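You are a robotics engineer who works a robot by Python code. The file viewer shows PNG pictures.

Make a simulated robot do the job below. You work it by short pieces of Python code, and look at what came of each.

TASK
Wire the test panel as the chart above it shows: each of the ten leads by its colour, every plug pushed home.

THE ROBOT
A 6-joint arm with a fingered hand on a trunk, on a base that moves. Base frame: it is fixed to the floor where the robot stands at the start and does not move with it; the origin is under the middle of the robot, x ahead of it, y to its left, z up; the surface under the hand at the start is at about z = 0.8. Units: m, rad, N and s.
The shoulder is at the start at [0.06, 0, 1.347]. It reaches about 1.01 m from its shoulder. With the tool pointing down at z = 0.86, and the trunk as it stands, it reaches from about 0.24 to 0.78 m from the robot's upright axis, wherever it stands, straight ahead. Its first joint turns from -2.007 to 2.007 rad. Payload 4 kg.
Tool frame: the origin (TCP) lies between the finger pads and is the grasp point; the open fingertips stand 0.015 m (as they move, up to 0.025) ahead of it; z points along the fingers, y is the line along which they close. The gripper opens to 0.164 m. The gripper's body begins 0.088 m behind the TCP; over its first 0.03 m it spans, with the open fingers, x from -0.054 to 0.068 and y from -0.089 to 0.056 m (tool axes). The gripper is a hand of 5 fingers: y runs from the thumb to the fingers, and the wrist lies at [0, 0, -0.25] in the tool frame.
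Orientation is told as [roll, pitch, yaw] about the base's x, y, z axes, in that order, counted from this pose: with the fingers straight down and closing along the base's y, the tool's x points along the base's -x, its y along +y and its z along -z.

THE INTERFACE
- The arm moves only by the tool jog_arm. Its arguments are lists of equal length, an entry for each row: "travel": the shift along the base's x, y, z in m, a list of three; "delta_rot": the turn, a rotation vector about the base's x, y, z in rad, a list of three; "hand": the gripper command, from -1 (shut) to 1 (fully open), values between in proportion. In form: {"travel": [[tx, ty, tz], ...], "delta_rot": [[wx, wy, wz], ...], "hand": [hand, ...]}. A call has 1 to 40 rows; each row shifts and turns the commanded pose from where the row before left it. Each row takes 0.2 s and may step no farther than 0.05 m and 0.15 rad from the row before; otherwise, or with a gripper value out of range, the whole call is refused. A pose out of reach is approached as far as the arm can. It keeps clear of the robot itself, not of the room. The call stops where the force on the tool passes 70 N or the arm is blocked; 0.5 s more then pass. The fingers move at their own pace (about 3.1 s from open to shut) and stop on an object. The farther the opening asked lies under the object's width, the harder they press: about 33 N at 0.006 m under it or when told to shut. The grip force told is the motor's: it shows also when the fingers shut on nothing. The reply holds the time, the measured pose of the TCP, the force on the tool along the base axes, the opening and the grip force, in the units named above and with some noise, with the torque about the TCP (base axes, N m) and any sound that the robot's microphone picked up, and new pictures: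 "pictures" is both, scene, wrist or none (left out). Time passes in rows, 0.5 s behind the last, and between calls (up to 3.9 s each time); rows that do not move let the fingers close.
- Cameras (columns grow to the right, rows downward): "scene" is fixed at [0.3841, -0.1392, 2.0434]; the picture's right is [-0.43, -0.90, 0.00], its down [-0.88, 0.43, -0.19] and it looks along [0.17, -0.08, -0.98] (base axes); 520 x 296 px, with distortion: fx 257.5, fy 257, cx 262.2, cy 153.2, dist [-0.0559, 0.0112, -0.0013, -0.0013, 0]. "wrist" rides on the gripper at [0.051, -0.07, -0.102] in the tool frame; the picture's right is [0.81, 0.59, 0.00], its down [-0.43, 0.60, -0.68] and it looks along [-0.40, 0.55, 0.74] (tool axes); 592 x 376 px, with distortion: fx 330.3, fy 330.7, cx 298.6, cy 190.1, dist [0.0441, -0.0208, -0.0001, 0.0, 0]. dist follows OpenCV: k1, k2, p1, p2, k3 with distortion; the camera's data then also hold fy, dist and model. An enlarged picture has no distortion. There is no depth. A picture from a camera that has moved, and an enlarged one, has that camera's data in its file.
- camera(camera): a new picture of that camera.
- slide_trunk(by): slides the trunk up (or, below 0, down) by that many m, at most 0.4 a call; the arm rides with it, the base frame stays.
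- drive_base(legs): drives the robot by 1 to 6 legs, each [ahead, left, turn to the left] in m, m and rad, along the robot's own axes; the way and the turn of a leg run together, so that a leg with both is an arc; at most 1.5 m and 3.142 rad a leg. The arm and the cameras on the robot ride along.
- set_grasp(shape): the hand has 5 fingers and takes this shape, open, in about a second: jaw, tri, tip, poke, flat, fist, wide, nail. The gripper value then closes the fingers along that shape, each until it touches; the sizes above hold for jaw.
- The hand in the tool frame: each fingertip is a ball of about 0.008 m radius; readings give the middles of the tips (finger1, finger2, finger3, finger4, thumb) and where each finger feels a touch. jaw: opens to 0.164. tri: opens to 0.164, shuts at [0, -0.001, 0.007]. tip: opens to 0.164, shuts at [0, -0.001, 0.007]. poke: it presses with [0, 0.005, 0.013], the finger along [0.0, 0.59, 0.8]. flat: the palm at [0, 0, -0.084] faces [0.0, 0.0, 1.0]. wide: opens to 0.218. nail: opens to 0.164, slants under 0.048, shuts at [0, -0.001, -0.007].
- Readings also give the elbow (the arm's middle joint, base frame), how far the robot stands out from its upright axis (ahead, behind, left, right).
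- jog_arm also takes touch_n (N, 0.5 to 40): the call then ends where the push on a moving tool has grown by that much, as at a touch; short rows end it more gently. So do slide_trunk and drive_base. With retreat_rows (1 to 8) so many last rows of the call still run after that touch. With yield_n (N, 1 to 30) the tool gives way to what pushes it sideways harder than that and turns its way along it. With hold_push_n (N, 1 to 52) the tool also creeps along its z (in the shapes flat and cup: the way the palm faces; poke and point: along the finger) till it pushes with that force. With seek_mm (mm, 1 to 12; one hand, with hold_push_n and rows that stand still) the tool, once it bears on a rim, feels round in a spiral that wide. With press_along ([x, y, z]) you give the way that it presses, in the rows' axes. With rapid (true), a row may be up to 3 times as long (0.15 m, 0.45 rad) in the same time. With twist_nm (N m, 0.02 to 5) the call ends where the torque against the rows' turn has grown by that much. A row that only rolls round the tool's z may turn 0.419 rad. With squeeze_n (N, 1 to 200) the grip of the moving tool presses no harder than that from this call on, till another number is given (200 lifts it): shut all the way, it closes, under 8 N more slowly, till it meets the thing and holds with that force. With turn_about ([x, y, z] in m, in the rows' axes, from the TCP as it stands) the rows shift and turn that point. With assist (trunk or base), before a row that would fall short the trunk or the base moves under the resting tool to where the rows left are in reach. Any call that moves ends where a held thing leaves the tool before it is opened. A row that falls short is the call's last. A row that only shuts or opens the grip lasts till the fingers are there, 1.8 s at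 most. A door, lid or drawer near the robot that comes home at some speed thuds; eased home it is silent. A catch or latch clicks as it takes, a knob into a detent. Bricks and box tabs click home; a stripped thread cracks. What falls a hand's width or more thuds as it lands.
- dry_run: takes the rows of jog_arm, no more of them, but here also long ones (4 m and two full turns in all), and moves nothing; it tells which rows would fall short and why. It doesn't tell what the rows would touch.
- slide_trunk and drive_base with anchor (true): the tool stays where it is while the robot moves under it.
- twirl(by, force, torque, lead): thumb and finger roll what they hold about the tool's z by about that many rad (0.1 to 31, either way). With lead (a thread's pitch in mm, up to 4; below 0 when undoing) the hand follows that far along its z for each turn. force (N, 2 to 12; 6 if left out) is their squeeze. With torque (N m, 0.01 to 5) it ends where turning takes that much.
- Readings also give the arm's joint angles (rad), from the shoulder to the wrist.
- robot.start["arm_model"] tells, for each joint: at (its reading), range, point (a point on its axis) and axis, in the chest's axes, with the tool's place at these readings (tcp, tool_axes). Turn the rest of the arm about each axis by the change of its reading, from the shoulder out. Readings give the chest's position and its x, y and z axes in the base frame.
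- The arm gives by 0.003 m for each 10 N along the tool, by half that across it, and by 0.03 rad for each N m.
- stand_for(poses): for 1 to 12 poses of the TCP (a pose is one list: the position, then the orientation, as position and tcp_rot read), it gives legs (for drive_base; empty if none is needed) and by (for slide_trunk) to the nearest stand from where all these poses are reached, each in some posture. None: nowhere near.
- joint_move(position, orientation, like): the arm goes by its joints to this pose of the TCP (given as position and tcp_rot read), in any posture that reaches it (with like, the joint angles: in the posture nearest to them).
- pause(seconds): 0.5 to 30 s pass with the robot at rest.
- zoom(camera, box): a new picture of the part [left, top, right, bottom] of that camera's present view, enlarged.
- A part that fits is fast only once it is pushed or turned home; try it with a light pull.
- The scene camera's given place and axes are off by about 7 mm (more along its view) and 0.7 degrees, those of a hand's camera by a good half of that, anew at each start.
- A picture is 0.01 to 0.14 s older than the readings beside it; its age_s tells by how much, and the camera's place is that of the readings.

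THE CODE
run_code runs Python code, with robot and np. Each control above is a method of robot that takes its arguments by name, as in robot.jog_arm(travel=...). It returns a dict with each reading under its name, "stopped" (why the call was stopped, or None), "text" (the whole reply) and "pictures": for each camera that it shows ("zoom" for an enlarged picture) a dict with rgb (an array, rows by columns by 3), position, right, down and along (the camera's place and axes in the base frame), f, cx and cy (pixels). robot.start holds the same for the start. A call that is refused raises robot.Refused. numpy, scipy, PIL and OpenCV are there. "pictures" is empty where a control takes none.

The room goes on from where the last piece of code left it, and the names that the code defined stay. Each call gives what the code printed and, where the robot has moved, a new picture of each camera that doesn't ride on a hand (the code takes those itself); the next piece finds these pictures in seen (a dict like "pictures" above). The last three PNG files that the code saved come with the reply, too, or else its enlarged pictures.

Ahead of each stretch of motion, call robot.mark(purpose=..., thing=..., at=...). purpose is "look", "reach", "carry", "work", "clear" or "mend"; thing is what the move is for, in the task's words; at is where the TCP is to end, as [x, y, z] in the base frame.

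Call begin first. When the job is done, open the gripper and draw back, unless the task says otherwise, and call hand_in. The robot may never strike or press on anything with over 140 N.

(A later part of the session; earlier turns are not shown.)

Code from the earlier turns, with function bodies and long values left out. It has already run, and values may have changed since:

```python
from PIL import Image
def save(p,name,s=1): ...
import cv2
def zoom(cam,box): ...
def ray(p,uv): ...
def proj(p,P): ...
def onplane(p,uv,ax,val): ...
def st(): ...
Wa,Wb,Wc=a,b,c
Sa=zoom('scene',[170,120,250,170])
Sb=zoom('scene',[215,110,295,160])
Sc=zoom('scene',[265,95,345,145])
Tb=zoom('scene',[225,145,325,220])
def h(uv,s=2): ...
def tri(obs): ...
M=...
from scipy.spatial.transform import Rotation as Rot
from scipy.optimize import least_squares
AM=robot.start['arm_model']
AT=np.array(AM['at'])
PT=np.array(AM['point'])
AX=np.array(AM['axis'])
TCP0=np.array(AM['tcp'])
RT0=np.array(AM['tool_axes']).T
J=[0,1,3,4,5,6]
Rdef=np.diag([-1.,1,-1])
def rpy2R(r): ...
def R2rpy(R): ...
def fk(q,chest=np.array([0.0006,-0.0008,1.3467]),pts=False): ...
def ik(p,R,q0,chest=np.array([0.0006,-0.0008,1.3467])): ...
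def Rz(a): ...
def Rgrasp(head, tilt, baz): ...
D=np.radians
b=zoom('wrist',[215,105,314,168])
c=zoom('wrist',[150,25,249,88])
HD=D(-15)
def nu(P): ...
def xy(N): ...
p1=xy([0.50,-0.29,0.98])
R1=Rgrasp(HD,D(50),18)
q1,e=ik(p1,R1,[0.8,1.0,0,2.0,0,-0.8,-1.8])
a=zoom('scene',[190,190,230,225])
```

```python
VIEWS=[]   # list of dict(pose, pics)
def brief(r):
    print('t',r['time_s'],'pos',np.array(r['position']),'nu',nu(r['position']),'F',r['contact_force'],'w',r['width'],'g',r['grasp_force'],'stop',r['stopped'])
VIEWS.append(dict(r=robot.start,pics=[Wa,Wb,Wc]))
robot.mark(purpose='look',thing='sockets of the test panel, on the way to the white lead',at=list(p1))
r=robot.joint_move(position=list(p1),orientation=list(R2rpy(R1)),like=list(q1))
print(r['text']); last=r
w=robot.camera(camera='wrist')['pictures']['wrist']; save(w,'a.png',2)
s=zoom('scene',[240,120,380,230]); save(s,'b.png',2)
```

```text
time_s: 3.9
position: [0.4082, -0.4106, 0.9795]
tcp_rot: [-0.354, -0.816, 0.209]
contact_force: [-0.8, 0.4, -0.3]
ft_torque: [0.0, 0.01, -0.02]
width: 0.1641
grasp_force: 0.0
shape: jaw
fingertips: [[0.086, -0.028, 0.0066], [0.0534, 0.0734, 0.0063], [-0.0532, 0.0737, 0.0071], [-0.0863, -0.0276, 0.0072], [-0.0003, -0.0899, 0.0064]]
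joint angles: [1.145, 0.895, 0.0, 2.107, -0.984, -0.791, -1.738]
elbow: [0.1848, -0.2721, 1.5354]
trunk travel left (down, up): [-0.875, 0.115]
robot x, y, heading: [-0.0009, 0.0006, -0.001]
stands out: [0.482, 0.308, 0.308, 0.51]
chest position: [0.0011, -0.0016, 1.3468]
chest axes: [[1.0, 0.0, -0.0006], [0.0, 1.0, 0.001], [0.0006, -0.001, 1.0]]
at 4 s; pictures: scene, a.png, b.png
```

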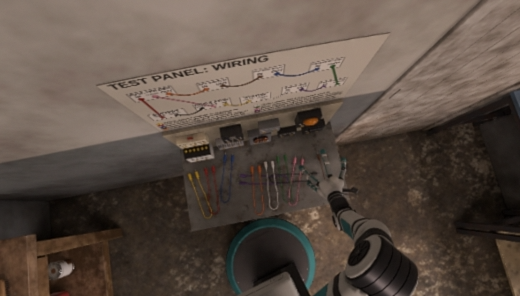

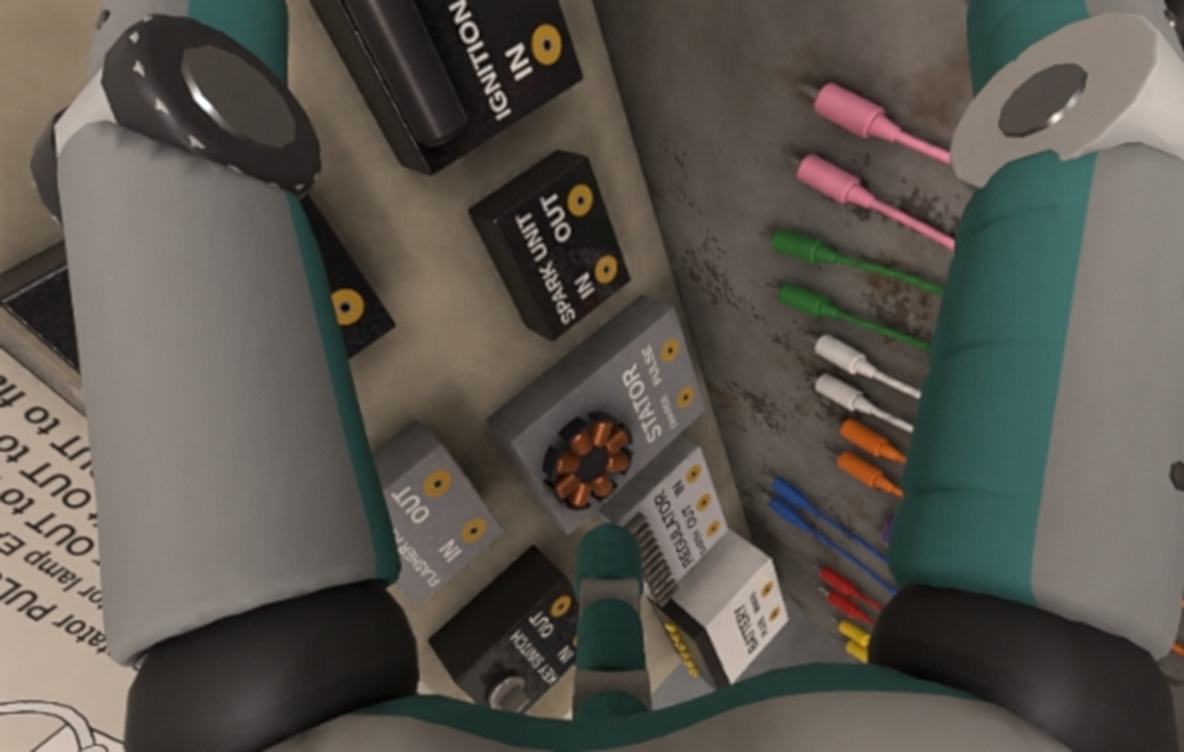

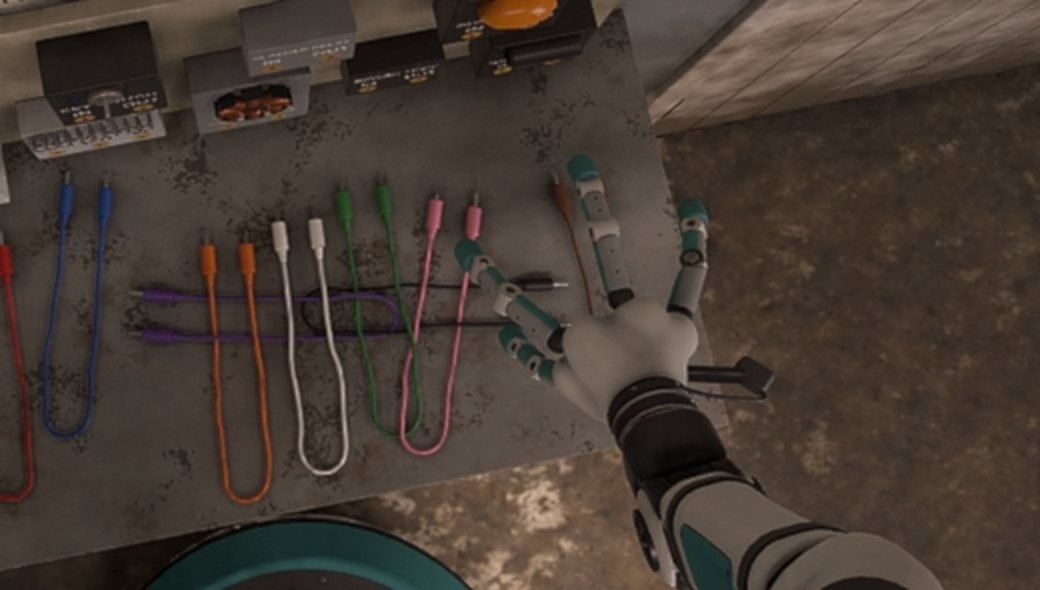

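```python
def camR(p): return np.c_[p['right'],p['down'],p['along']]
def ringdet(p,uv,rad=None,dbg=None):
    """find yellow ring nearest to uv in picture p -> centre px, ellipse"""
    im=p['rgb'].astype(float)
    im=cv2.GaussianBlur(im,(0,0),0.8)
    yel=(im[...,0]+im[...,1])/2-im[...,2]
    H,Wd=yel.shape
    u,v=int(round(uv[0])),int(round(uv[1])); k=int(rad or 30)
    x0,x1,y0,y1=max(u-k,0),min(u+k,Wd),max(v-k,0),min(v+k,H)
    if x1<=x0 or y1<=y0: return None
    sub=yel[y0:y1,x0:x1]; hi=np.percentile(sub,99); lo=np.percentile(sub,25)
    if hi-lo<18: return None
    S=4
    big=cv2.resize(yel,None,fx=S,fy=S,interpolation=cv2.INTER_CUBIC)
    m=(big>(hi+lo)/2).astype(np.uint8)
    cs,_=cv2.findContours(m,cv2.RETR_EXTERNAL,cv2.CHAIN_APPROX_NONE)
    best=None
    for c in cs:
        if len(c)<40: continue
        hull=cv2.convexHull(c)
        el=cv2.fitEllipse(c); cc=(np.array(el[0])+0.5)/S-0.5
        dd=np.linalg.norm(cc-uv)
        if dd>k: continue
        area=np.pi*el[1][0]*el[1][1]/4; fill=cv2.contourArea(c)/area
        pts=c[:,0,:]-np.array(el[0]); a=np.radians(el[2]); q=pts@np.array([[np.cos(a),-np.sin(a)],[np.sin(a),np.cos(a)]])
        rr=np.sqrt((q[:,0]/el[1][0]*2)**2+(q[:,1]/el[1][1]*2)**2); res=np.std(rr)
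        if best is None or dd<best[0]: best=(dd,cc,np.array(el[1])/S,res)
    return None if best is None else dict(c=best[1],ax=best[2],res=best[3],d=best[0])
def nrm(p,uv):
    return np.linalg.solve(camR(p),ray(p,uv)[0])[:2]
OBS=[]  # (name, view id, cam, pos, R, xy)
def addobs(name,vid,cam,p,uv):
    OBS.append((name,vid,cam,np.array(p['position']),camR(p),nrm(p,uv)))
def zbox(uv,cam,z=6):
    W_,H_=(592,376) if cam=='wrist' else (520,296)
    w_,h_=W_/z,H_/z
    l=np.clip(uv[0]-w_/2,0,W_-w_); t=np.clip(uv[1]-h_/2,0,H_-h_)
    return [float(l),float(t),float(l+w_),float(t+h_)]
# scene sightings
SC={'bat+':(Sa,(369,479)),'bat-':(Sa,(483,457)),'regE':(Sa,(680,337)),'regO':(Sa,(774,319)),'regI':(Sa,(869,301)),'fusI':(Sa,(229,319)),'fusC':(Sa,(339,298)),'fusO':(Sa,(448,278)),
'keyI':(Sb,(208,380)),'keyO':(Sb,(338,355)),'staC':(Sb,(528,395)),'staP':(Sb,(640,374)),'flaI':(Sb,(625,266)),'flaO':(Sb,(756,242)),'spaI':(Sb,(838,314)),'spaO':(Sb,(952,292)),
'lampI':(Sc,(479,373)),'coilI':(Sc,(547,451)),'coilE':(Sc,(657,430))}
for k,(p,uv) in SC.items():
    d=ringdet(p,h(uv),14); print(k,h(uv),d)
    addobs(k,'S','scene',p,d['c'] if d and d['res']<0.08 and d['d']<1.2 else h(uv))
for k,(p,uv) in {**{k:(Wa,v[1]) for k,v in M.items()},'staC':(Wa,(358,52)),'coilE':(Wc,(62,43)),'lampI':(Wc,(62,305))}.items():
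    d=ringdet(p,h(uv),12); print(k,h(uv),d)
    addobs(k,0,'wrist',p,d['c'] if d and d['res']<0.08 and d['d']<1.2 else h(uv))
V1={'coilI':(546,45),'spaO':(579,200),'spaI':(605,269),'staP':(670,350),'staC':(685,397),'regI':(694,473),'regO':(704,502),'regE':(713,528),'bat-':(767,589),'bat+':(775,613),'flaO':(437,483),'flaI':(473,530),'keyO':(561,606),'lampI':(345,307)}
for k,uv in V1.items():
    z=zoom('wrist',zbox(h(uv),'wrist',4)); g=proj(z,w['position']+ray(w,h(uv))[0])[0]
    d=ringdet(z,g,40); print(k,g,d)
    if d and d['res']<0.05: addobs(k,1,'wrist',z,d['c'])
save(w,'a.png',1)
```

```text
bat+ [184.25 239.25] {'c': array([183.9876, 238.8244]), 'ax': array([ 5.0363, 21.8642]), 'res': np.float64(0.07683350797716475), 'd': np.float64(0.49992738253235897)}
bat- [241.25 228.25] {'c': array([241.3578, 227.8003]), 'ax': array([ 4.9062, 21.4994]), 'res': np.float64(0.06203141397747266), 'd': np.float64(0.46245908968042626)}
regE [339.75 168.25] {'c': array([339.7472, 167.8133]), 'ax': array([ 4.8794, 20.914 ]), 'res': np.float64(0.08465963770797934), 'd': np.float64(0.43666979263894107)}
regO [386.75 159.25] {'c': array([387.122 , 158.6842]), 'ax': array([ 4.8715, 20.7729]), 'res': np.float64(0.07848559004360231), 'd': np.float64(0.677108506753362)}
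regI [434.25 150.25] {'c': array([434.1384, 149.7676]), 'ax': array([ 4.9478, 20.262 ]), 'res': np.float64(0.053059415850541754), 'd': np.float64(0.4951626467103505)}
fusI [114.25 159.25] {'c': array([114.455 , 158.9602]), 'ax': array([ 6.9534, 26.9485]), 'res': np.float64(0.05759634157812501), 'd': np.float64(0.35499646383307953)}
fusC [169.25 148.75] {'c': array([168.9479, 148.5971]), 'ax': array([ 7.4153, 27.001 ]), 'res': np.float64(0.05098539928961167), 'd': np.float64(0.3385872557247877)}
fusO [223.75 138.75] {'c': array([223.2114, 138.3693]), 'ax': array([ 7.5967, 27.0897]), 'res': np.float64(0.05123734970797048), 'd': np.float64(0.659553989704607)}
keyI [103.75 189.75] {'c': array([103.8364, 189.1624]), 'ax': array([ 6.2135, 23.2846]), 'res': np.float64(0.04719001881760954), 'd': np.float64(0.5939409877096081)}
keyO [168.75 177.25] {'c': array([168.9999, 176.828 ]), 'ax': array([ 6.0913, 23.1531]), 'res': np.float64(0.0715010934054384), 'd': np.float64(0.4903948673620402)}
staC [263.75 197.25] {'c': array([263.7525, 197.0148]), 'ax': array([ 4.719 , 20.4213]), 'res': np.float64(0.08244649001838657), 'd': np.float64(0.23525806059520388)}
staP [319.75 186.75] {'c': array([319.598 , 186.3085]), 'ax': array([ 5.0542, 19.2594]), 'res': np.float64(0.0624261447851852), 'd': np.float64(0.46692342219980226)}
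flaI [312.25 132.75] {'c': array([312.3308, 132.7278]), 'ax': array([ 6.192 , 22.8339]), 'res': np.float64(0.037979699596948316), 'd': np.float64(0.08380080832113444)}
flaO [377.75 120.75] {'c': array([377.8558, 120.2786]), 'ax': array([ 5.8892, 23.295 ]), 'res': np.float64(0.06869290600213059), 'd': np.float64(0.48311044616643156)}
spaI [418.75 156.75] {'c': array([418.862 , 156.0327]), 'ax': array([ 5.2738, 20.3054]), 'res': np.float64(0.06798235098715905), 'd': np.float64(0.7259962898524138)}
spaO [475.75 145.75] {'c': array([475.9424, 145.154 ]), 'ax': array([ 5.2794, 20.638 ]), 'res': np.float64(0.07860060269833337), 'd': np.float64(0.6263215771978543)}
lampI [239.25 186.25] {'c': array([239.149 , 185.7089]), 'ax': array([ 6.1577, 22.7277]), 'res': np.float64(0.05140990003354192), 'd': np.float64(0.5504755406515105)}
coilI [273.25 225.25] {'c': array([273.4885, 224.6593]), 'ax': array([ 5.1387, 20.4163]), 'res': np.float64(0.09262727760556168), 'd': np.float64(0.637044516845848)}
coilE [328.25 214.75] {'c': array([327.7677, 215.9168]), 'ax': array([ 4.2378, 19.8388]), 'res': np.float64(0.12458844585099804), 'd': np.float64(1.26254297283069)}
bat+ [335.75 180.25] {'c': array([335.5907, 180.8037]), 'ax': array([ 5.5762, 12.9773]), 'res': np.float64(0.0458931154927517), 'd': np.float64(0.5761184241265151)}
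bat- [318.75 159.25] {'c': array([318.6456, 159.8058]), 'ax': array([ 5.7539, 13.2615]), 'res': np.float64(0.04199804198134683), 'd': np.float64(0.565476609953059)}
regE [256.75 131.25] {'c': array([256.4283, 131.5148]), 'ax': array([ 7.0849, 14.1072]), 'res': np.float64(0.02412616354084097), 'd': np.float64(0.41666462833805)}
regO [238.25 109.75] {'c': array([237.8551, 110.3665]), 'ax': array([ 7.4462, 14.6742]), 'res': np.float64(0.026269993348575736), 'd': np.float64(0.7321412675876685)}
regI [217.75  87.25] {'c': array([217.7818,  87.3072]), 'ax': array([ 8.1522, 15.2605]), 'res': np.float64(0.021257894778816584), 'd': np.float64(0.06548504302610927)}
fusI [297.75 325.75] {'c': array([297.4647, 325.754 ]), 'ax': array([ 6.7932, 16.2826]), 'res': np.float64(0.26741150474872666), 'd': np.float64(0.2853368455093066)}
fusC [279.75 310.75] {'c': array([279.4185, 310.7706]), 'ax': array([ 7.5626, 16.6164]), 'res': np.float64(0.03553018637157111), 'd': np.float64(0.332180399213243)}
fusO [260.25 294.25] {'c': array([260.0594, 294.4711]), 'ax': array([ 8.3996, 16.8809]), 'res': np.float64(0.01973980905030056), 'd': np.float64(0.29192187665191927)}
staC [178.75  25.75] {'c': array([178.7522,  25.8254]), 'ax': array([ 9.5354, 16.3612]), 'res': np.float64(0.01267016456426123), 'd': np.float64(0.07545193714327995)}
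coilE [30.75 21.25] {'c': array([31.2897, 21.4973]), 'ax': array([ 8.9566, 17.3212]), 'res': np.float64(0.012379479632749074), 'd': np.float64(0.5936627923097502)}
lampI [ 30.75 152.25] {'c': array([ 30.5703, 151.9144]), 'ax': array([12.1725, 16.1287]), 'res': np.float64(0.044518889110387296), 'd': np.float64(0.38069122653897847)}
coilI [295.6533  89.6616] {'c': array([297.1176,  89.0525]), 'ax': array([57.5814, 77.1951]), 'res': np.float64(0.0027018771918797643), 'd': np.float64(1.5858907582259905)}
spaO [295.9565 188.4509] {'c': array([298.5444, 189.2755]), 'ax': array([47.2705, 61.4032]), 'res': np.float64(0.003531306718084181), 'd': np.float64(2.716098114364592)}
spaI [296.1518 189.2246] {'c': array([298.4357, 190.6122]), 'ax': array([41.0241, 55.4876]), 'res': np.float64(0.003986287529601125), 'd': np.float64(2.6724325593122242)}
staP [296.7649 189.1693] {'c': array([296.7663, 190.2649]), 'ax': array([30.5807, 47.4977]), 'res': np.float64(0.004378052641107563), 'd': np.float64(1.0956008877919452)}
staC [297.116  190.0358] {'c': array([298.3098, 190.9387]), 'ax': array([27.1505, 44.4887]), 'res': np.float64(0.005198080775969891), 'd': np.float64(1.4967961194403838)}
regI [296.5914 190.1688] {'c': array([295.891 , 192.3457]), 'ax': array([22.4324, 40.3113]), 'res': np.float64(0.005989415564257597), 'd': np.float64(2.2867476777134716)}
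regO [296.7956 189.9041] {'c': array([296.6212, 191.0111]), 'ax': array([20.3158, 38.4118]), 'res': np.float64(0.006325743753306156), 'd': np.float64(1.1206041854258668)}
regE [297.1903 190.2109] {'c': array([297.6268, 191.6421]), 'ax': array([18.6466, 36.3822]), 'res': np.float64(0.007928774261536936), 'd': np.float64(1.4963042363968817)}
bat- [297.2121 190.701 ] {'c': array([297.599 , 191.9275]), 'ax': array([14.6691, 34.6424]), 'res': np.float64(0.010618060177064391), 'd': np.float64(1.2860935721878253)}
bat+ [297.1706 190.7534] {'c': array([296.433 , 193.2558]), 'ax': array([13.3816, 33.1921]), 'res': np.float64(0.009636004789111625), 'd': np.float64(2.6088293832003773)}
flaO [294.4656 189.9479] {'c': array([295.6276, 191.3642]), 'ax': array([44.5164, 60.7364]), 'res': np.float64(0.0032797588295056896), 'd': np.float64(1.8319787568650234)}
flaI [295.1346 190.1487] {'c': array([296.6729, 191.6761]), 'ax': array([37.8212, 56.1495]), 'res': np.float64(0.003713348061552383), 'd': np.float64(2.1677825328159632)}
keyO [295.9739 190.781 ] {'c': array([295.9341, 191.638 ]), 'ax': array([27.7822, 48.3394]), 'res': np.float64(0.005425963186207276), 'd': np.float64(0.857915776955793)}
lampI [293.5858 190.421 ] {'c': array([299.1802, 189.3396]), 'ax': array([60.6127, 73.024 ]), 'res': np.float64(0.07596604825533658), 'd': np.float64(5.697971287585181)}
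at 4 s; pictures: a.png
```

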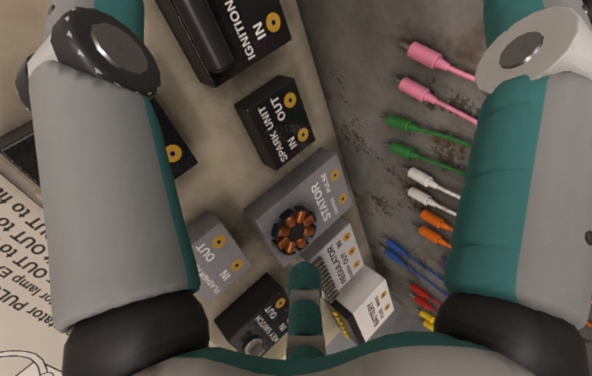

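```python
BOX={'bat':['bat+','bat-'],'reg':['regE','regO','regI'],'sta':['staC','staP'],'spa':['spaI','spaO'],'coil':['coilI','coilE'],'fus':['fusI','fusC','fusO'],'key':['keyI','keyO'],'fla':['flaI','flaO'],'lamp':['lampI','lampE']}
SN=[s for b in BOX.values() for s in b]; BN=list(BOX); B_OF={s:b for b in BOX for s in BOX[b]}
U0=dict(zip(SN,[0.234,0.188,0.101,0.063,0.024,-0.051,-0.10,-0.18,-0.23,-0.30,-0.345,0.237,0.199,0.16,0.06,0.01,-0.10,-0.15,-0.25,-0.30]))
CAL=dict(w=np.zeros(6),s=np.zeros(6)); SOCK={}; VERR={}
def corr(cam,pos,R,e=None):
    e=CAL[cam[0]] if e is None else e
    return pos+R@e[:3], R@Rot.from_rotvec(e[3:]).as_matrix()
def fix(p,cam):
    q=dict(p); pos,R=corr(cam,np.array(p['position']),camR(p))
    q['position']=pos;q['right'],q['down'],q['along']=R.T; return q
EXTRA=[]  # functions (ew,es)->residuals
def bundle(verbose=True,sp=0.0003,sr=0.0008):
    global HD,SOCK
    vids=sorted({o[1] for o in OBS if o[2]=='wrist'},key=str); vi={v:i for i,v in enumerate(vids)}
    nb=len(BN);ns=len(SN)
    pos=np.array([o[3] for o in OBS]);Rs=np.array([o[4] for o in OBS]);xyo=np.array([o[5] for o in OBS])
    isw=np.array([o[2]=='wrist' for o in OBS]); vix=np.array([vi.get(o[1],0) for o in OBS]); si=np.array([SN.index(o[0]) for o in OBS])
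    bi=np.array([BN.index(B_OF[s]) for s in SN]); u0=np.array([U0[s] for s in SN])
    sig=np.array([0.0003 if o[2]=='scene' else (0.0008 if o[1]==0 else 0.0003) for o in OBS])
    def pts(x):
        return np.c_[x[13:13+nb][bi],x[13+2*nb:13+2*nb+ns],x[13+nb:13+2*nb][bi]]@Rz(x[12]).T
    def f(x):
        P=pts(x); ve=x[13+2*nb+ns:].reshape(-1,6)
        e=np.where(isw[:,None],x[:6]+ve[vix],x[6:12])
        pp=pos+np.einsum('nij,nj->ni',Rs,e[:,:3]); RR=Rs@Rot.from_rotvec(e[:,3:]).as_matrix()
        c=np.einsum('nji,nj->ni',RR,P[si]-pp)
        res=((c[:,:2]/c[:,2:]-xyo)/sig[:,None]).ravel()
        pri=np.r_[x[:3]/0.004,x[3:6]/0.007,x[6:9]/0.008,x[9:12]/0.012,(ve[:,:3]/sp).ravel(),(ve[:,3:]/sr).ravel(),(x[13+2*nb:13+2*nb+ns]-u0)/0.05]
        return np.concatenate([res,pri]+[g(x[:6],x[6:12]) for g in EXTRA])
    x0=np.r_[CAL['w'],CAL['s'],HD,[0.68]*nb,[0.855]*5+[1.01]*4,u0,np.zeros(6*len(vids))]
    if SOCK: 
        x0[13:13+nb]=[nu(SOCK[BOX[b][0]])[0] for b in BN]; x0[13+nb:13+2*nb]=[SOCK[BOX[b][0]][2] for b in BN]; x0[13+2*nb:13+2*nb+ns]=[nu(SOCK[s])[1] for s in SN]
    r=least_squares(f,x0,loss='soft_l1',f_scale=2.0,x_scale=0.01); x=r.x
    cov=np.linalg.inv(r.jac.T@r.jac); sd=np.sqrt(np.diag(cov))
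    CAL['w']=x[:6].copy();CAL['s']=x[6:12].copy();HD=x[12]; P=pts(x); SOCK={s:P[i] for i,s in enumerate(SN)}
    res=f(x)[:2*len(OBS)].reshape(-1,2)
    if verbose:
        print('wrist',x[:6]*1000,'+-',sd[:6]*1000);print('scene',x[6:12]*1000,'+-',sd[6:12]*1000);print('head',np.degrees(HD),np.degrees(sd[12]),'rms',np.sqrt((res**2).mean()))
        if verbose>1:
          for i,s in enumerate(SN): print(s,nu(P[i]),np.array([sd[13+bi[i]],sd[13+2*nb+i],sd[13+nb+bi[i]]])*1000)
          for v,e in zip(vids,x[13+2*nb+ns:].reshape(-1,6)): print(v,np.round(e*1000,2))
        for o,rr in zip(OBS,res):
            if np.abs(rr).max()>4: print('outlier',o[:3],rr)
bundle(2)
```

```text
wrist [-0.9184  2.6917 -7.5761 -3.2939 -1.3932 -2.7564] +- [2.5975 3.1574 3.5998 2.2543 3.7486 3.841 ]
scene [-6.7401  3.3797  4.953  -0.8408 -8.0709 -4.1509] +- [5.7777 4.8126 6.808  4.9956 3.8907 2.3888]
head -14.338995600283534 0.18122079788878132 rms 0.21409520481971941
bat+ [0.6599 0.2407 0.8419] [2.306  5.886  3.2012]
bat- [0.6599 0.194  0.8419] [2.306  5.6221 3.2012]
regE [0.6901 0.1063 0.856 ] [2.1872 5.2765 3.0694]
regO [0.6901 0.0678 0.856 ] [2.1872 5.1073 3.0694]
regI [0.6901 0.0295 0.856 ] [2.1872 4.9559 3.0694]
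staC [ 0.6881 -0.0471  0.8419] [2.2358 4.7981 3.1421]
staP [ 0.6881 -0.0934  0.8419] [2.2358 4.6866 3.1421]
spaI [ 0.692  -0.1749  0.8641] [2.2206 4.6079 2.972 ]
spaO [ 0.692  -0.2214  0.8641] [2.2206 4.5966 2.972 ]
coilI [ 0.6871 -0.2991  0.8546] [2.3398 4.6974 3.0449]
coilE [ 0.6871 -0.3448  0.8546] [2.3398 4.751  3.0449]
fusI [0.6882 0.2407 1.0149] [1.786  5.7163 1.9615]
fusC [0.6882 0.2023 1.0149] [1.786  5.5194 1.9615]
fusO [0.6882 0.1641 1.0149] [1.786  5.3361 1.9615]
keyI [0.6781 0.0643 0.9998] [1.6864 4.9519 2.0888]
keyO [0.6781 0.0177 0.9998] [1.6864 4.7847 2.0888]
flaI [ 0.6861 -0.0871  1.0149] [1.7084 4.5568 2.0221]
flaO [ 0.6861 -0.1337  1.0149] [1.7084 4.4774 2.0221]
lampI [ 0.6856 -0.2488  1.0004] [2.0193 4.5282 2.2098]
lampE [ 0.6856 -0.3     1.0004] [ 2.0193 50.      2.2098]
0 [-0.04 -0.   -0.03 -0.07 -0.14 -0.01]
1 [ 0.03  0.02  0.    0.03  0.12 -0.03]
at 4 s; pictures: none, as the robot has not moved
```

```python
def cur(r=None):
    r=r or last
    return np.array(r['position']),rpy2R(r['tcp_rot'])
def hw(wd): return float(np.clip(2*wd/0.164-1,-1,1))
HAND=1.0
def rows_to(way,v=0.04,wv=0.13,start=None,ease=True):
    """way: list of (p,R); smooth rows through the way points"""
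    p0,R0=start or cur()
    P=[p0]+[np.array(a[0],float) for a in way]; RR=[R0]+[a[1] for a in way]
    L=[max(np.linalg.norm(P[i+1]-P[i])/v,Rot.from_matrix(RR[i+1]@RR[i].T).magnitude()/wv,1e-6) for i in range(len(way))]
    T=np.r_[0,np.cumsum(L)]
    n=max(1,int(np.ceil(T[-1]+(1.5 if ease and T[-1]>0.3 else 0))))
    wgt=np.ones(n)
    if ease and n>=3: wgt[0]=0.5; wgt[-1]=0.35; wgt[-2]=min(wgt[-2],0.8)
    s=np.cumsum(wgt)/wgt.sum()*T[-1]
    tr=[];dr=[];pp,Rp=p0,R0;poses=[]
    for t in s:
        i=min(np.searchsorted(T,t-1e-9)-1,len(way)-1); i=max(i,0); a=(t-T[i])/L[i]
        p=P[i]+(P[i+1]-P[i])*a; R=Rot.from_rotvec(a*Rot.from_matrix(RR[i+1]@RR[i].T).as_rotvec()).as_matrix()@RR[i]
        tr.append((p-pp).tolist()); dr.append(Rot.from_matrix(R@Rp.T).as_rotvec().tolist()); pp,Rp=p,R; poses.append((p,R))
    return tr,dr,poses
def go(way,hand=None,v=0.04,wv=0.13,still=0,quiet=False,ease=True,**kw):
    global last,HAND
    tr,dr,_=rows_to(way,v,wv,ease=ease)
    tr+=[[0,0,0]]*still; dr+=[[0,0,0]]*still
    if hand is not None: HAND=hand
    last=robot.jog_arm(travel=tr,delta_rot=dr,hand=[HAND]*len(tr),**kw)
    if not quiet: brief(last)
    return last
VID=1
def sight(names=None,verbose=False,maxd=0.6):
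    global VID
    VID+=1
    w=robot.camera(camera='wrist')['pictures']['wrist']; wf=fix(w,'wrist'); got=[]
    for s in names or SN:
        c=SOCK[s]-wf['position']; dep=c@wf['along']
        if dep<0.03 or dep>maxd: continue
        uv=proj(wf,SOCK[s])[0]; rpx=0.0095*330/dep
        if not(rpx<uv[0]<592-rpx and rpx<uv[1]<376-rpx): continue
        if ringdet(w,uv,int(rpx*1.5+6)) is None: continue
        zf=float(np.clip(60/rpx,1.5,5)); z=zoom('wrist',zbox(uv,'wrist',zf)); g=proj(fix(z,'wrist'),SOCK[s])[0]
        d=ringdet(z,g,int(rpx*zf*1.5))
        if d and d['res']<0.012 and abs(max(d['ax'])/(2*rpx*zf)-1)<0.3:
            addobs(s,VID,'wrist',z,d['c']); got.append((s,round(d['d']/z['f']*dep*1000,1)))
        elif verbose: print('rej',s,d)
    print('sighted',got); return w
RG0=Rgrasp(HD,D(50),18)
p2=xy([0.53,-0.20,0.90])
robot.mark(purpose='reach',thing='white lead, first plug',at=list(xy([0.57,-0.11,0.81])))
r=go([(p2,RG0)],hand=hw(0.10)); print(r['fingertips'])
w=sight(verbose=True); bundle(2); save(w,'a.png',2)
```

```text
t 5.4 pos [ 0.464  -0.3222  0.9006] nu [ 0.5293 -0.1972  0.9006] F [0.5, -0.7, -0.1] w 0.1059 g 0.1 stop None
[[0.0564, -0.0188, 0.0074], [0.0343, 0.0475, 0.007], [-0.0346, 0.0465, 0.0071], [-0.0563, -0.0189, 0.0072], [0.0001, -0.0603, 0.0076]]
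rej regE {'c': array([302.9804, 182.3683]), 'ax': array([12.7901, 35.5936]), 'res': np.float64(0.1355776324740773), 'd': np.float64(10.807282171958521)}
rej keyI {'c': array([294.1982, 225.6835]), 'ax': array([39.2244, 58.127 ]), 'res': np.float64(0.2888003473449957), 'd': np.float64(14.08409386422429)}
rej keyO {'c': array([305.2209, 175.3405]), 'ax': array([32.48  , 56.5871]), 'res': np.float64(0.2089418332196103), 'd': np.float64(18.39085868956957)}
sighted [('bat+', np.float64(2.3)), ('bat-', np.float64(2.2)), ('staC', np.float64(2.0)), ('staP', np.float64(1.9)), ('spaI', np.float64(1.9))]
wrist [-3.09    3.4219 -5.6571 -4.1185 -4.5376 -5.5807] +- [2.1816 3.0608 3.1513 1.9877 3.1489 3.546 ]
scene [-7.1209  4.1068 11.6838  2.5276 -6.929  -4.4126] +- [5.5713 4.5226 3.5822 4.5505 3.8216 2.0845]
head -14.344033208213567 0.1699398380287665 rms 0.2197647165334779
bat+ [0.662  0.2365 0.8457] [2.0015 5.0017 1.8599]
bat- [0.662  0.1903 0.8457] [2.0015 4.8594 1.8599]
regE [0.6919 0.1033 0.8597] [1.8763 4.7766 1.7979]
regO [0.6919 0.0652 0.8597] [1.8763 4.6984 1.7979]
regI [0.6919 0.0272 0.8597] [1.8763 4.6294 1.7979]
staC [ 0.6901 -0.0488  0.8457] [1.9093 4.5996 1.8247]
staP [ 0.6901 -0.0947  0.8457] [1.9093 4.5431 1.8247]
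spaI [ 0.694  -0.1755  0.8676] [1.8769 4.5263 1.7639]
spaO [ 0.694  -0.2217  0.8676] [1.8769 4.5106 1.7639]
coilI [ 0.6894 -0.2989  0.8579] [1.9875 4.5481 1.8291]
coilE [ 0.6894 -0.3442  0.8579] [1.9875 4.5506 1.8291]
fusI [0.6895 0.2368 1.0173] [1.5629 4.825  1.3471]
fusC [0.6895 0.1988 1.0173] [1.5629 4.7486 1.3471]
fusO [0.6895 0.1609 1.0173] [1.5629 4.6795 1.3471]
keyI [0.6796 0.062  1.0025] [1.4579 4.5546 1.4515]
keyO [0.6796 0.0158 1.0025] [1.4579 4.4845 1.4515]
flaI [ 0.6876 -0.0881  1.0175] [1.4732 4.4196 1.4666]
flaO [ 0.6876 -0.1344  1.0175] [1.4732 4.3813 1.4666]
lampI [ 0.6874 -0.2487  1.0027] [1.7552 4.4348 1.5791]
lampE [ 0.6874 -0.3     1.0027] [ 1.7552 50.      1.5791]
0 [-0.04 -0.01 -0.03 -0.15 -0.24  0.22]
1 [-0.1  -0.22 -0.    0.61 -0.49  0.22]
2 [ 0.12  0.26  0.   -0.5   0.71 -0.53]
at 5 s; pictures: scene, a.png
```

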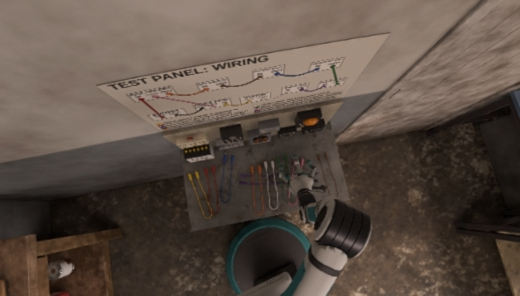

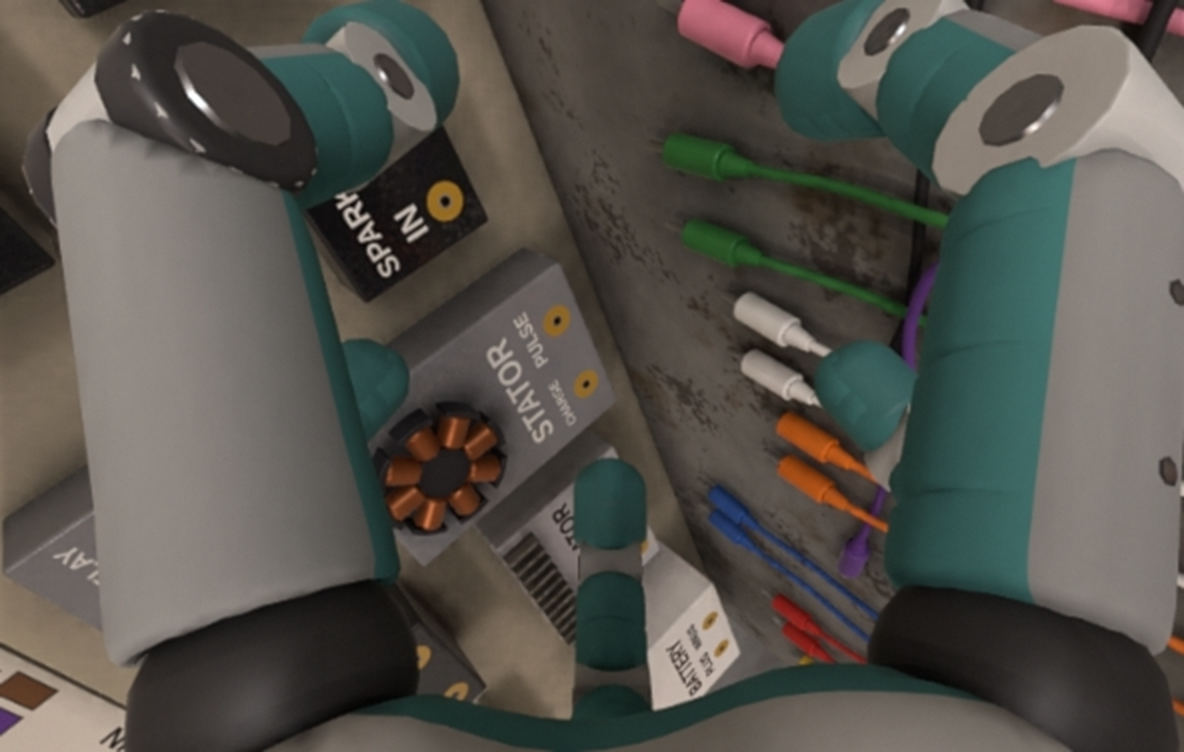

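```python
def totool(p,r):
    P,R=cur(r); q=dict(p); q['position']=R.T@(np.array(p['position'])-P)
    for k in('right','down','along'): q[k]=R.T@np.array(p[k])
    return q
wt=totool(fix(w,'wrist'),last); print(wt['position'],wt['along'])
print(proj(wt,last['fingertips'])*2+0.5)
def infinger(wt,uv,az,off):
    e=np.array([np.cos(D(az)),np.sin(D(az)),0]); nn=np.array([-e[1],e[0],0])
    if nn@wt['position']<0: nn=-nn
    d=ray(wt,uv)[0]; t=(off-nn@wt['position'])/(nn@d); X=wt['position']+t*d
    return np.array([X@e,X[2]])
for off in (0.008,0.010,0.012):
    print(off,'f1 mid',infinger(wt,h((1022,108)),-18,off),'f1 dist',infinger(wt,h((885,33)),-18,off),'th mid',infinger(wt,h((232,98)),270,off),'th dist',infinger(wt,h((392,76)),270,off))
    print('   open: f1 mid',infinger(wt,h((1042,100)),-18,off),'th mid',infinger(wt,h((238,95)),270,off))
s=zoom('scene',[265,150,345,215]); save(s,'a.png',2)
```

```text
[ 0.0486 -0.0744 -0.1069] [-0.4061  0.5465  0.7324]
[[839.1822  91.0125]
 [858.8835 385.6071]
 [615.6311 488.4899]
 [381.2483 381.0522]
 [418.7387  87.2115]]
0.008 f1 mid [ 0.0727 -0.0405] f1 dist [ 0.0693 -0.0061] th mid [ 0.0759 -0.0453] th dist [ 0.0662 -0.0154]
   open: f1 mid [ 0.0742 -0.0416] th mid [ 0.0758 -0.0442]
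0.01 f1 mid [ 0.0726 -0.0433] f1 dist [ 0.0693 -0.0103] th mid [ 0.0759 -0.0483] th dist [ 0.0666 -0.0199]
   open: f1 mid [ 0.074  -0.0444] th mid [ 0.0757 -0.0473]
0.012 f1 mid [ 0.0724 -0.046 ] f1 dist [ 0.0693 -0.0146] th mid [ 0.0758 -0.0513] th dist [ 0.067  -0.0244]
   open: f1 mid [ 0.0738 -0.0471] th mid [ 0.0757 -0.0504]
at 5 s; pictures: a.png
```

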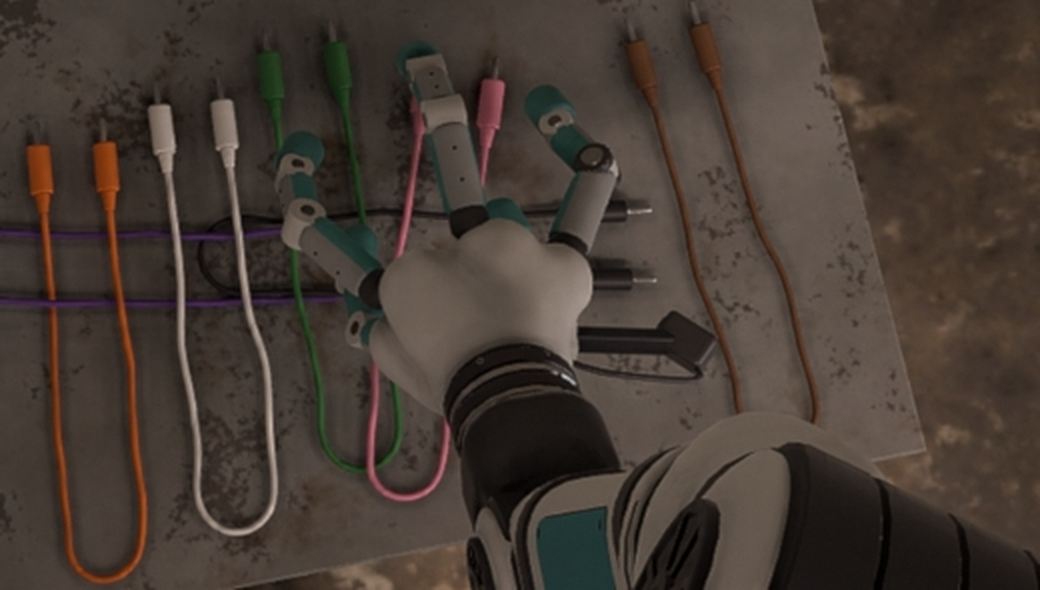

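```python
from scipy.ndimage import map_coordinates
from scipy.spatial import ConvexHull
PL=dict(r=0.007,L=0.028,pr=0.002,pl=0.015)
def dirv(yaw,pit): return np.array([np.cos(yaw)*np.cos(pit),np.sin(yaw)*np.cos(pit),np.sin(pit)])
def frame(a):
    e1=np.cross([0,0,1.],a); 
    if np.linalg.norm(e1)<1e-3: e1=np.array([0,1.,0])
    e1/=np.linalg.norm(e1); return e1,np.cross(a,e1)
def silh(p,C,a,r=None,L=None,pin=True):
    """3D silhouette samples (local coords: axial s, angle, radius) of barrel centred at C"""
    r=r or PL['r'];L=L or PL['L']; e1,e2=frame(a); v=np.array(p['position'])-C
    va=v@a; ph=np.arctan2(v@e2,v@e1); rho=np.hypot(v@e1,v@e2); S=[]
    dl=np.arccos(min(r/rho,1))
    for sg in(1,-1):
        for s in np.linspace(-0.42,0.42,14): S.append((s,ph+sg*dl,1.0,0,0))
    for end in(1,-1):
        far=(va*end>L/2)  # cap faces camera -> far half is the outline
        for t in np.linspace(-1,1,15):
            ang=ph+(np.pi if far else 0)+t*1.25
            if abs(np.sin(t*1.25))<(0.4 if end>0 else 0.72): 
                if not(end>0 and not far): continue
            S.append((0.5*end,ang,0.97,end,0))
    if pin:
        for sg in(1,-1):
            for s in np.linspace(0.35,0.8,5): S.append((s,ph+sg*np.pi/2,1.0,0,1))
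    return np.array(S)
def spts(S,C,a,r=None,L=None):
    r=r or PL['r'];L=L or PL['L']; e1,e2=frame(a)
    ax=np.where(S[:,4]>0,L/2+S[:,0]*PL['pl'],S[:,0]*L); rr=np.where(S[:,4]>0,PL['pr'],r*S[:,2])
    return C+ax[:,None]*a+rr[:,None]*(np.cos(S[:,1])[:,None]*e1+np.sin(S[:,1])[:,None]*e2)
def lab(p):
    if 'lab' not in p: p['lab']=cv2.GaussianBlur(cv2.cvtColor(p['rgb'].astype(np.float32)/255,cv2.COLOR_RGB2LAB),(0,0),0.9)
    return p['lab']
def samp(im,uv):
    sh=uv.shape[:-1]; uv=uv.reshape(-1,2)
    return np.stack([map_coordinates(im[...,c],[uv[:,1],uv[:,0]],order=1,mode='nearest') for c in range(3)],-1).reshape(*sh,3)
def occl(p,X,caps):
    o=np.array(p['position']); ok=np.ones(len(X),bool)
    d=X-o; Ld=np.linalg.norm(d,axis=1); d=d/Ld[:,None]
    for c,rad in caps:
        t=d@(c-o); ds=np.linalg.norm(np.cross(d,c-o),axis=1); ok&=~((ds<rad)&(t<Ld+0.002))
    return ok
def edges(p,C,a,rng,col,caps=(),r=None,L=None,pin=False):
    S=silh(p,C,a,r,L,pin); X=spts(S,C,a,r,L); uv=proj(p,X)
    S2=S.copy(); m=S[:,3]==0; S2[m,0]+=0.01; S2[~m,1]+=0.01
    t=proj(p,spts(S2,C,a,r,L))-uv; n=np.c_[t[:,1],-t[:,0]]; n/=np.linalg.norm(n,axis=1)[:,None]
    cen=np.where(S[:,4:5]>0,proj(p,C+a*(PL['L']/2+PL['pl']*0.6)),proj(p,C)); n*=np.sign(((uv-cen)*n).sum(1))[:,None]
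    sc=p['f']/((C-p['position'])@p['along'])
    ts=np.linspace(-1,1,41)*max(rng*sc,2.5); im=lab(p)
    pr=samp(im,uv[:,None]+ts[None,:,None]*n[:,None])
    wL=1.0 if col in('white','black') else 0.35
    Wt=np.array([wL,1,1]); dd=max(0.0005*sc,1.2)
    pi=samp(im,uv[:,None]+(ts[None,:,None]-dd)*n[:,None]); po=samp(im,uv[:,None]+(ts[None,:,None]+dd)*n[:,None])
    if col=='white': g=(pi-po)[...,0]
    elif col=='black': g=(po-pi)[...,0]/(0.15+0.03*pi[...,0])
    else:
        hdir=HUE[col]; g=(pi-po)[...,1:]@hdir; g=g*(pi[...,1:]@hdir>0.75*np.linalg.norm(pi[...,1:],axis=-1))
    gp=np.abs((pi-po)[...,0])+np.linalg.norm((pi-po)[...,1:],axis=-1); g=np.where(S[:,4:5]>0,gp,g)
    g=cv2.GaussianBlur(g.astype(np.float32),(5,1),1.0)*(1-0.3*np.linspace(-1,1,41)**2)
    k=g.argmax(1); gm=g.max(1); kk=np.clip(k,1,39); i=np.arange(len(k))
    den=g[i,kk-1]-2*g[i,kk]+g[i,kk+1]; sub=np.clip(0.5*(g[i,kk-1]-g[i,kk+1])/np.where(np.abs(den)>1e-9,den,-1),-1,1)
    off=ts[kk]+sub*(ts[1]-ts[0]); H,W_=im.shape[:2]
    ok=(k>0)&(k<40)&(gm>np.maximum(2.0,0.25*np.percentile(gm,80)*(S[:,4]==0)))&(uv[:,0]>3)&(uv[:,0]<W_-4)&(uv[:,1]>3)&(uv[:,1]<H-4)&occl(p,X,caps)
    return S[ok],(uv+off[:,None]*n)[ok],n[ok],sc
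HUE={k:np.array([np.cos(D(v)),np.sin(D(v))]) for k,v in dict(yellow=85,red=35,blue=-75,orange=55,green=138,pink=10,purple=-42,brown=50).items()}
def fitplug(ps,C,yaw,pit,col,prior,caps=(),size=False,rngs=(0.004,0.003,0.002,0.0012,0.001),wts=None,pin=False):
    x=np.r_[C,yaw,pit,PL['r'],PL['L']]; wts=wts or [1]*len(ps)
    for rng in rngs:
        E=[edges(p,x[:3],dirv(*x[3:5]),rng,col,caps,x[5],x[6],pin and rng<0.0015) for p in ps]; xp=x.copy()
        def f(y):
            out=[wt*((proj(p,spts(S,y[:3],dirv(*y[3:5]),y[5],y[6]))-uv)*n).sum(1)/sc/max(rng/5,0.00025) for p,(S,uv,n,sc),wt in zip(ps,E,wts) if len(S)]
            return np.concatenate(out+[prior(y),(y[5:]-[PL['r'],PL['L']])/(0.01 if size else 1e-6),(y[:5]-xp[:5])/[0.01,0.01,0.01,0.5,0.5]])
        rr=least_squares(f,x,loss='soft_l1',x_scale=[1e-3]*3+[0.05]*2+[1e-3]*2); x=rr.x
    n=sum(len(e[0]) for e in E)
    return x,E,(n,float(np.median(np.abs(rr.fun[:n]))*0.25) if n else None)
def overlay(p,x,E=None,s=2,marks=()):
    im=cv2.resize(p['rgb'],None,fx=s,fy=s,interpolation=cv2.INTER_CUBIC); im=np.clip(255*(im/255.)**0.8,0,255).astype(np.uint8).copy()
    def dot(uv,c,r=1):
        for q in np.atleast_2d(uv): cv2.circle(im,tuple(np.round(((q+0.5)*s-0.5)*16).astype(int).tolist()),int(r*16),c,-1,cv2.LINE_AA,4)
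    if x is not None:
        C=x[:3];a=dirv(*x[3:5]); S=silh(p,C,a,x[5],x[6]); dot(proj(p,spts(S,C,a,x[5],x[6])),(0,255,255)); dot(proj(p,C+a*(x[6]/2+PL['pl'])),(255,0,255),2)
    if E is not None and len(E[1]): dot(E[1],(255,255,0))
    for m in marks: dot(proj(p,m),(0,255,0),2)
    return im
def zat(cam,P,z=6):
    base=robot.camera(camera=cam)['pictures'][cam]
    uv=proj(fix(base,cam),P)[0]; return fix(zoom(cam,zbox(uv,cam,z)),cam)
def sheet(ims,name,cols=2):
    H=max(i.shape[0] for i in ims);W_=max(i.shape[1] for i in ims); rows=(len(ims)+cols-1)//cols
    o=np.zeros((H*rows,W_*cols,3),np.uint8)
    for k,i in enumerate(ims): o[(k//cols)*H:(k//cols)*H+i.shape[0],(k%cols)*W_:(k%cols)*W_+i.shape[1]]=i
    Image.fromarray(o).save(name)
wf=fix(w,'wrist'); Tbf=fix(Tb,'scene'); Wbf=fix(Wb,'wrist')
ims=[]
for nm,col,uw,us,ub in [('w2','white',(768,319),(499,147),(483,451)),('w1','white',(771,376),(445,151),(518,517)),('g1','green',(712,242),(539,103),(396,405)),('g2','green',(695,156),(598,94),(346,325))]:
    C,e=tri([(wf,h(uw)),(Tbf,h(us)),(Wbf,h(ub))]); 
    zw=zat('wrist',C,4); zs=zat('scene',C,6)
    x,E,q=fitplug([zw,zs,Wbf],C,D(-20),0,col,lambda y:np.array([y[4]/0.05]),size=True)
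    print(nm,C,np.array(e),nu(x[:3]),np.degrees(x[3:5]),x[5:],q)
    if nm in('w2','g2'): ims+=[overlay(zw,x,E[0],1),overlay(zs,x,E[1],1)]
sheet(ims,'a.png')
```

```text
w2 [ 0.5396 -0.2513  0.8069] [0.0003 0.0002 0.0005] [ 0.5844 -0.1096  0.8073] [-19.5327  -5.5405] [0.0059 0.0247] (147, 0.19206577912279144)
w1 [ 0.5513 -0.22    0.8075] [0.0001 0.0002 0.0001] [ 0.5885 -0.0762  0.8067] [-18.1619  -3.374 ] [0.0059 0.0247] (147, 0.17512889057187384)
g1 [ 0.5536 -0.2859  0.8062] [0.0003 0.0002 0.0003] [ 0.6058 -0.1395  0.8061] [-19.0188  -0.1117] [0.0058 0.0251] (147, 0.20330319032963065)
g2 [ 0.5428 -0.321   0.8065] [0.0003 0.0003 0.0006] [ 0.6041 -0.1759  0.8061] [-17.1847  -0.3823] [0.0059 0.025 ] (147, 0.22146091359774348)
at 5 s; pictures: a.png
```

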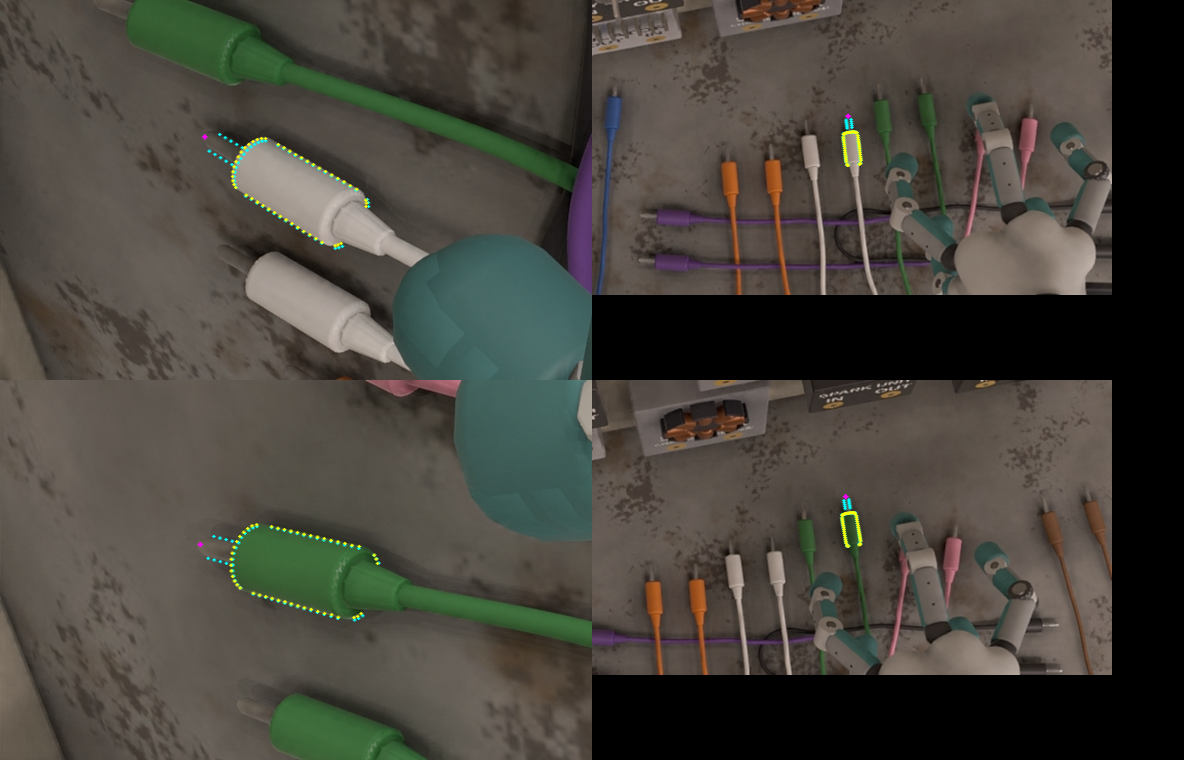

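```python
PL['r']=0.0059;PL['L']=0.025
def tips(r=None):
    r=r or last; P,R=cur(r); return P+np.array(r['fingertips'])@R.T
def drawtips(p,im,s,rad=0.008,r=None):
    for T in tips(r):
        v=T-p['position']; v/=np.linalg.norm(v); e1,e2=frame(v)
        c=[T+rad*(np.cos(t)*e1+np.sin(t)*e2) for t in np.linspace(0,2*np.pi,37)]
        for q in proj(p,c+[T]): cv2.circle(im,tuple(np.round(((q+0.5)*s-0.5)*16).astype(int).tolist()),16,(255,255,0),-1,cv2.LINE_AA,4)
    return im
Image.fromarray(drawtips(wf,overlay(wf,None,None,2),2)).save('a.png')
zs=zat('scene',cur()[0],6)
Image.fromarray(drawtips(zs,overlay(zs,None,None,2),2)).save('b.png')
```

```text
at 5 s; pictures: a.png, b.png
```

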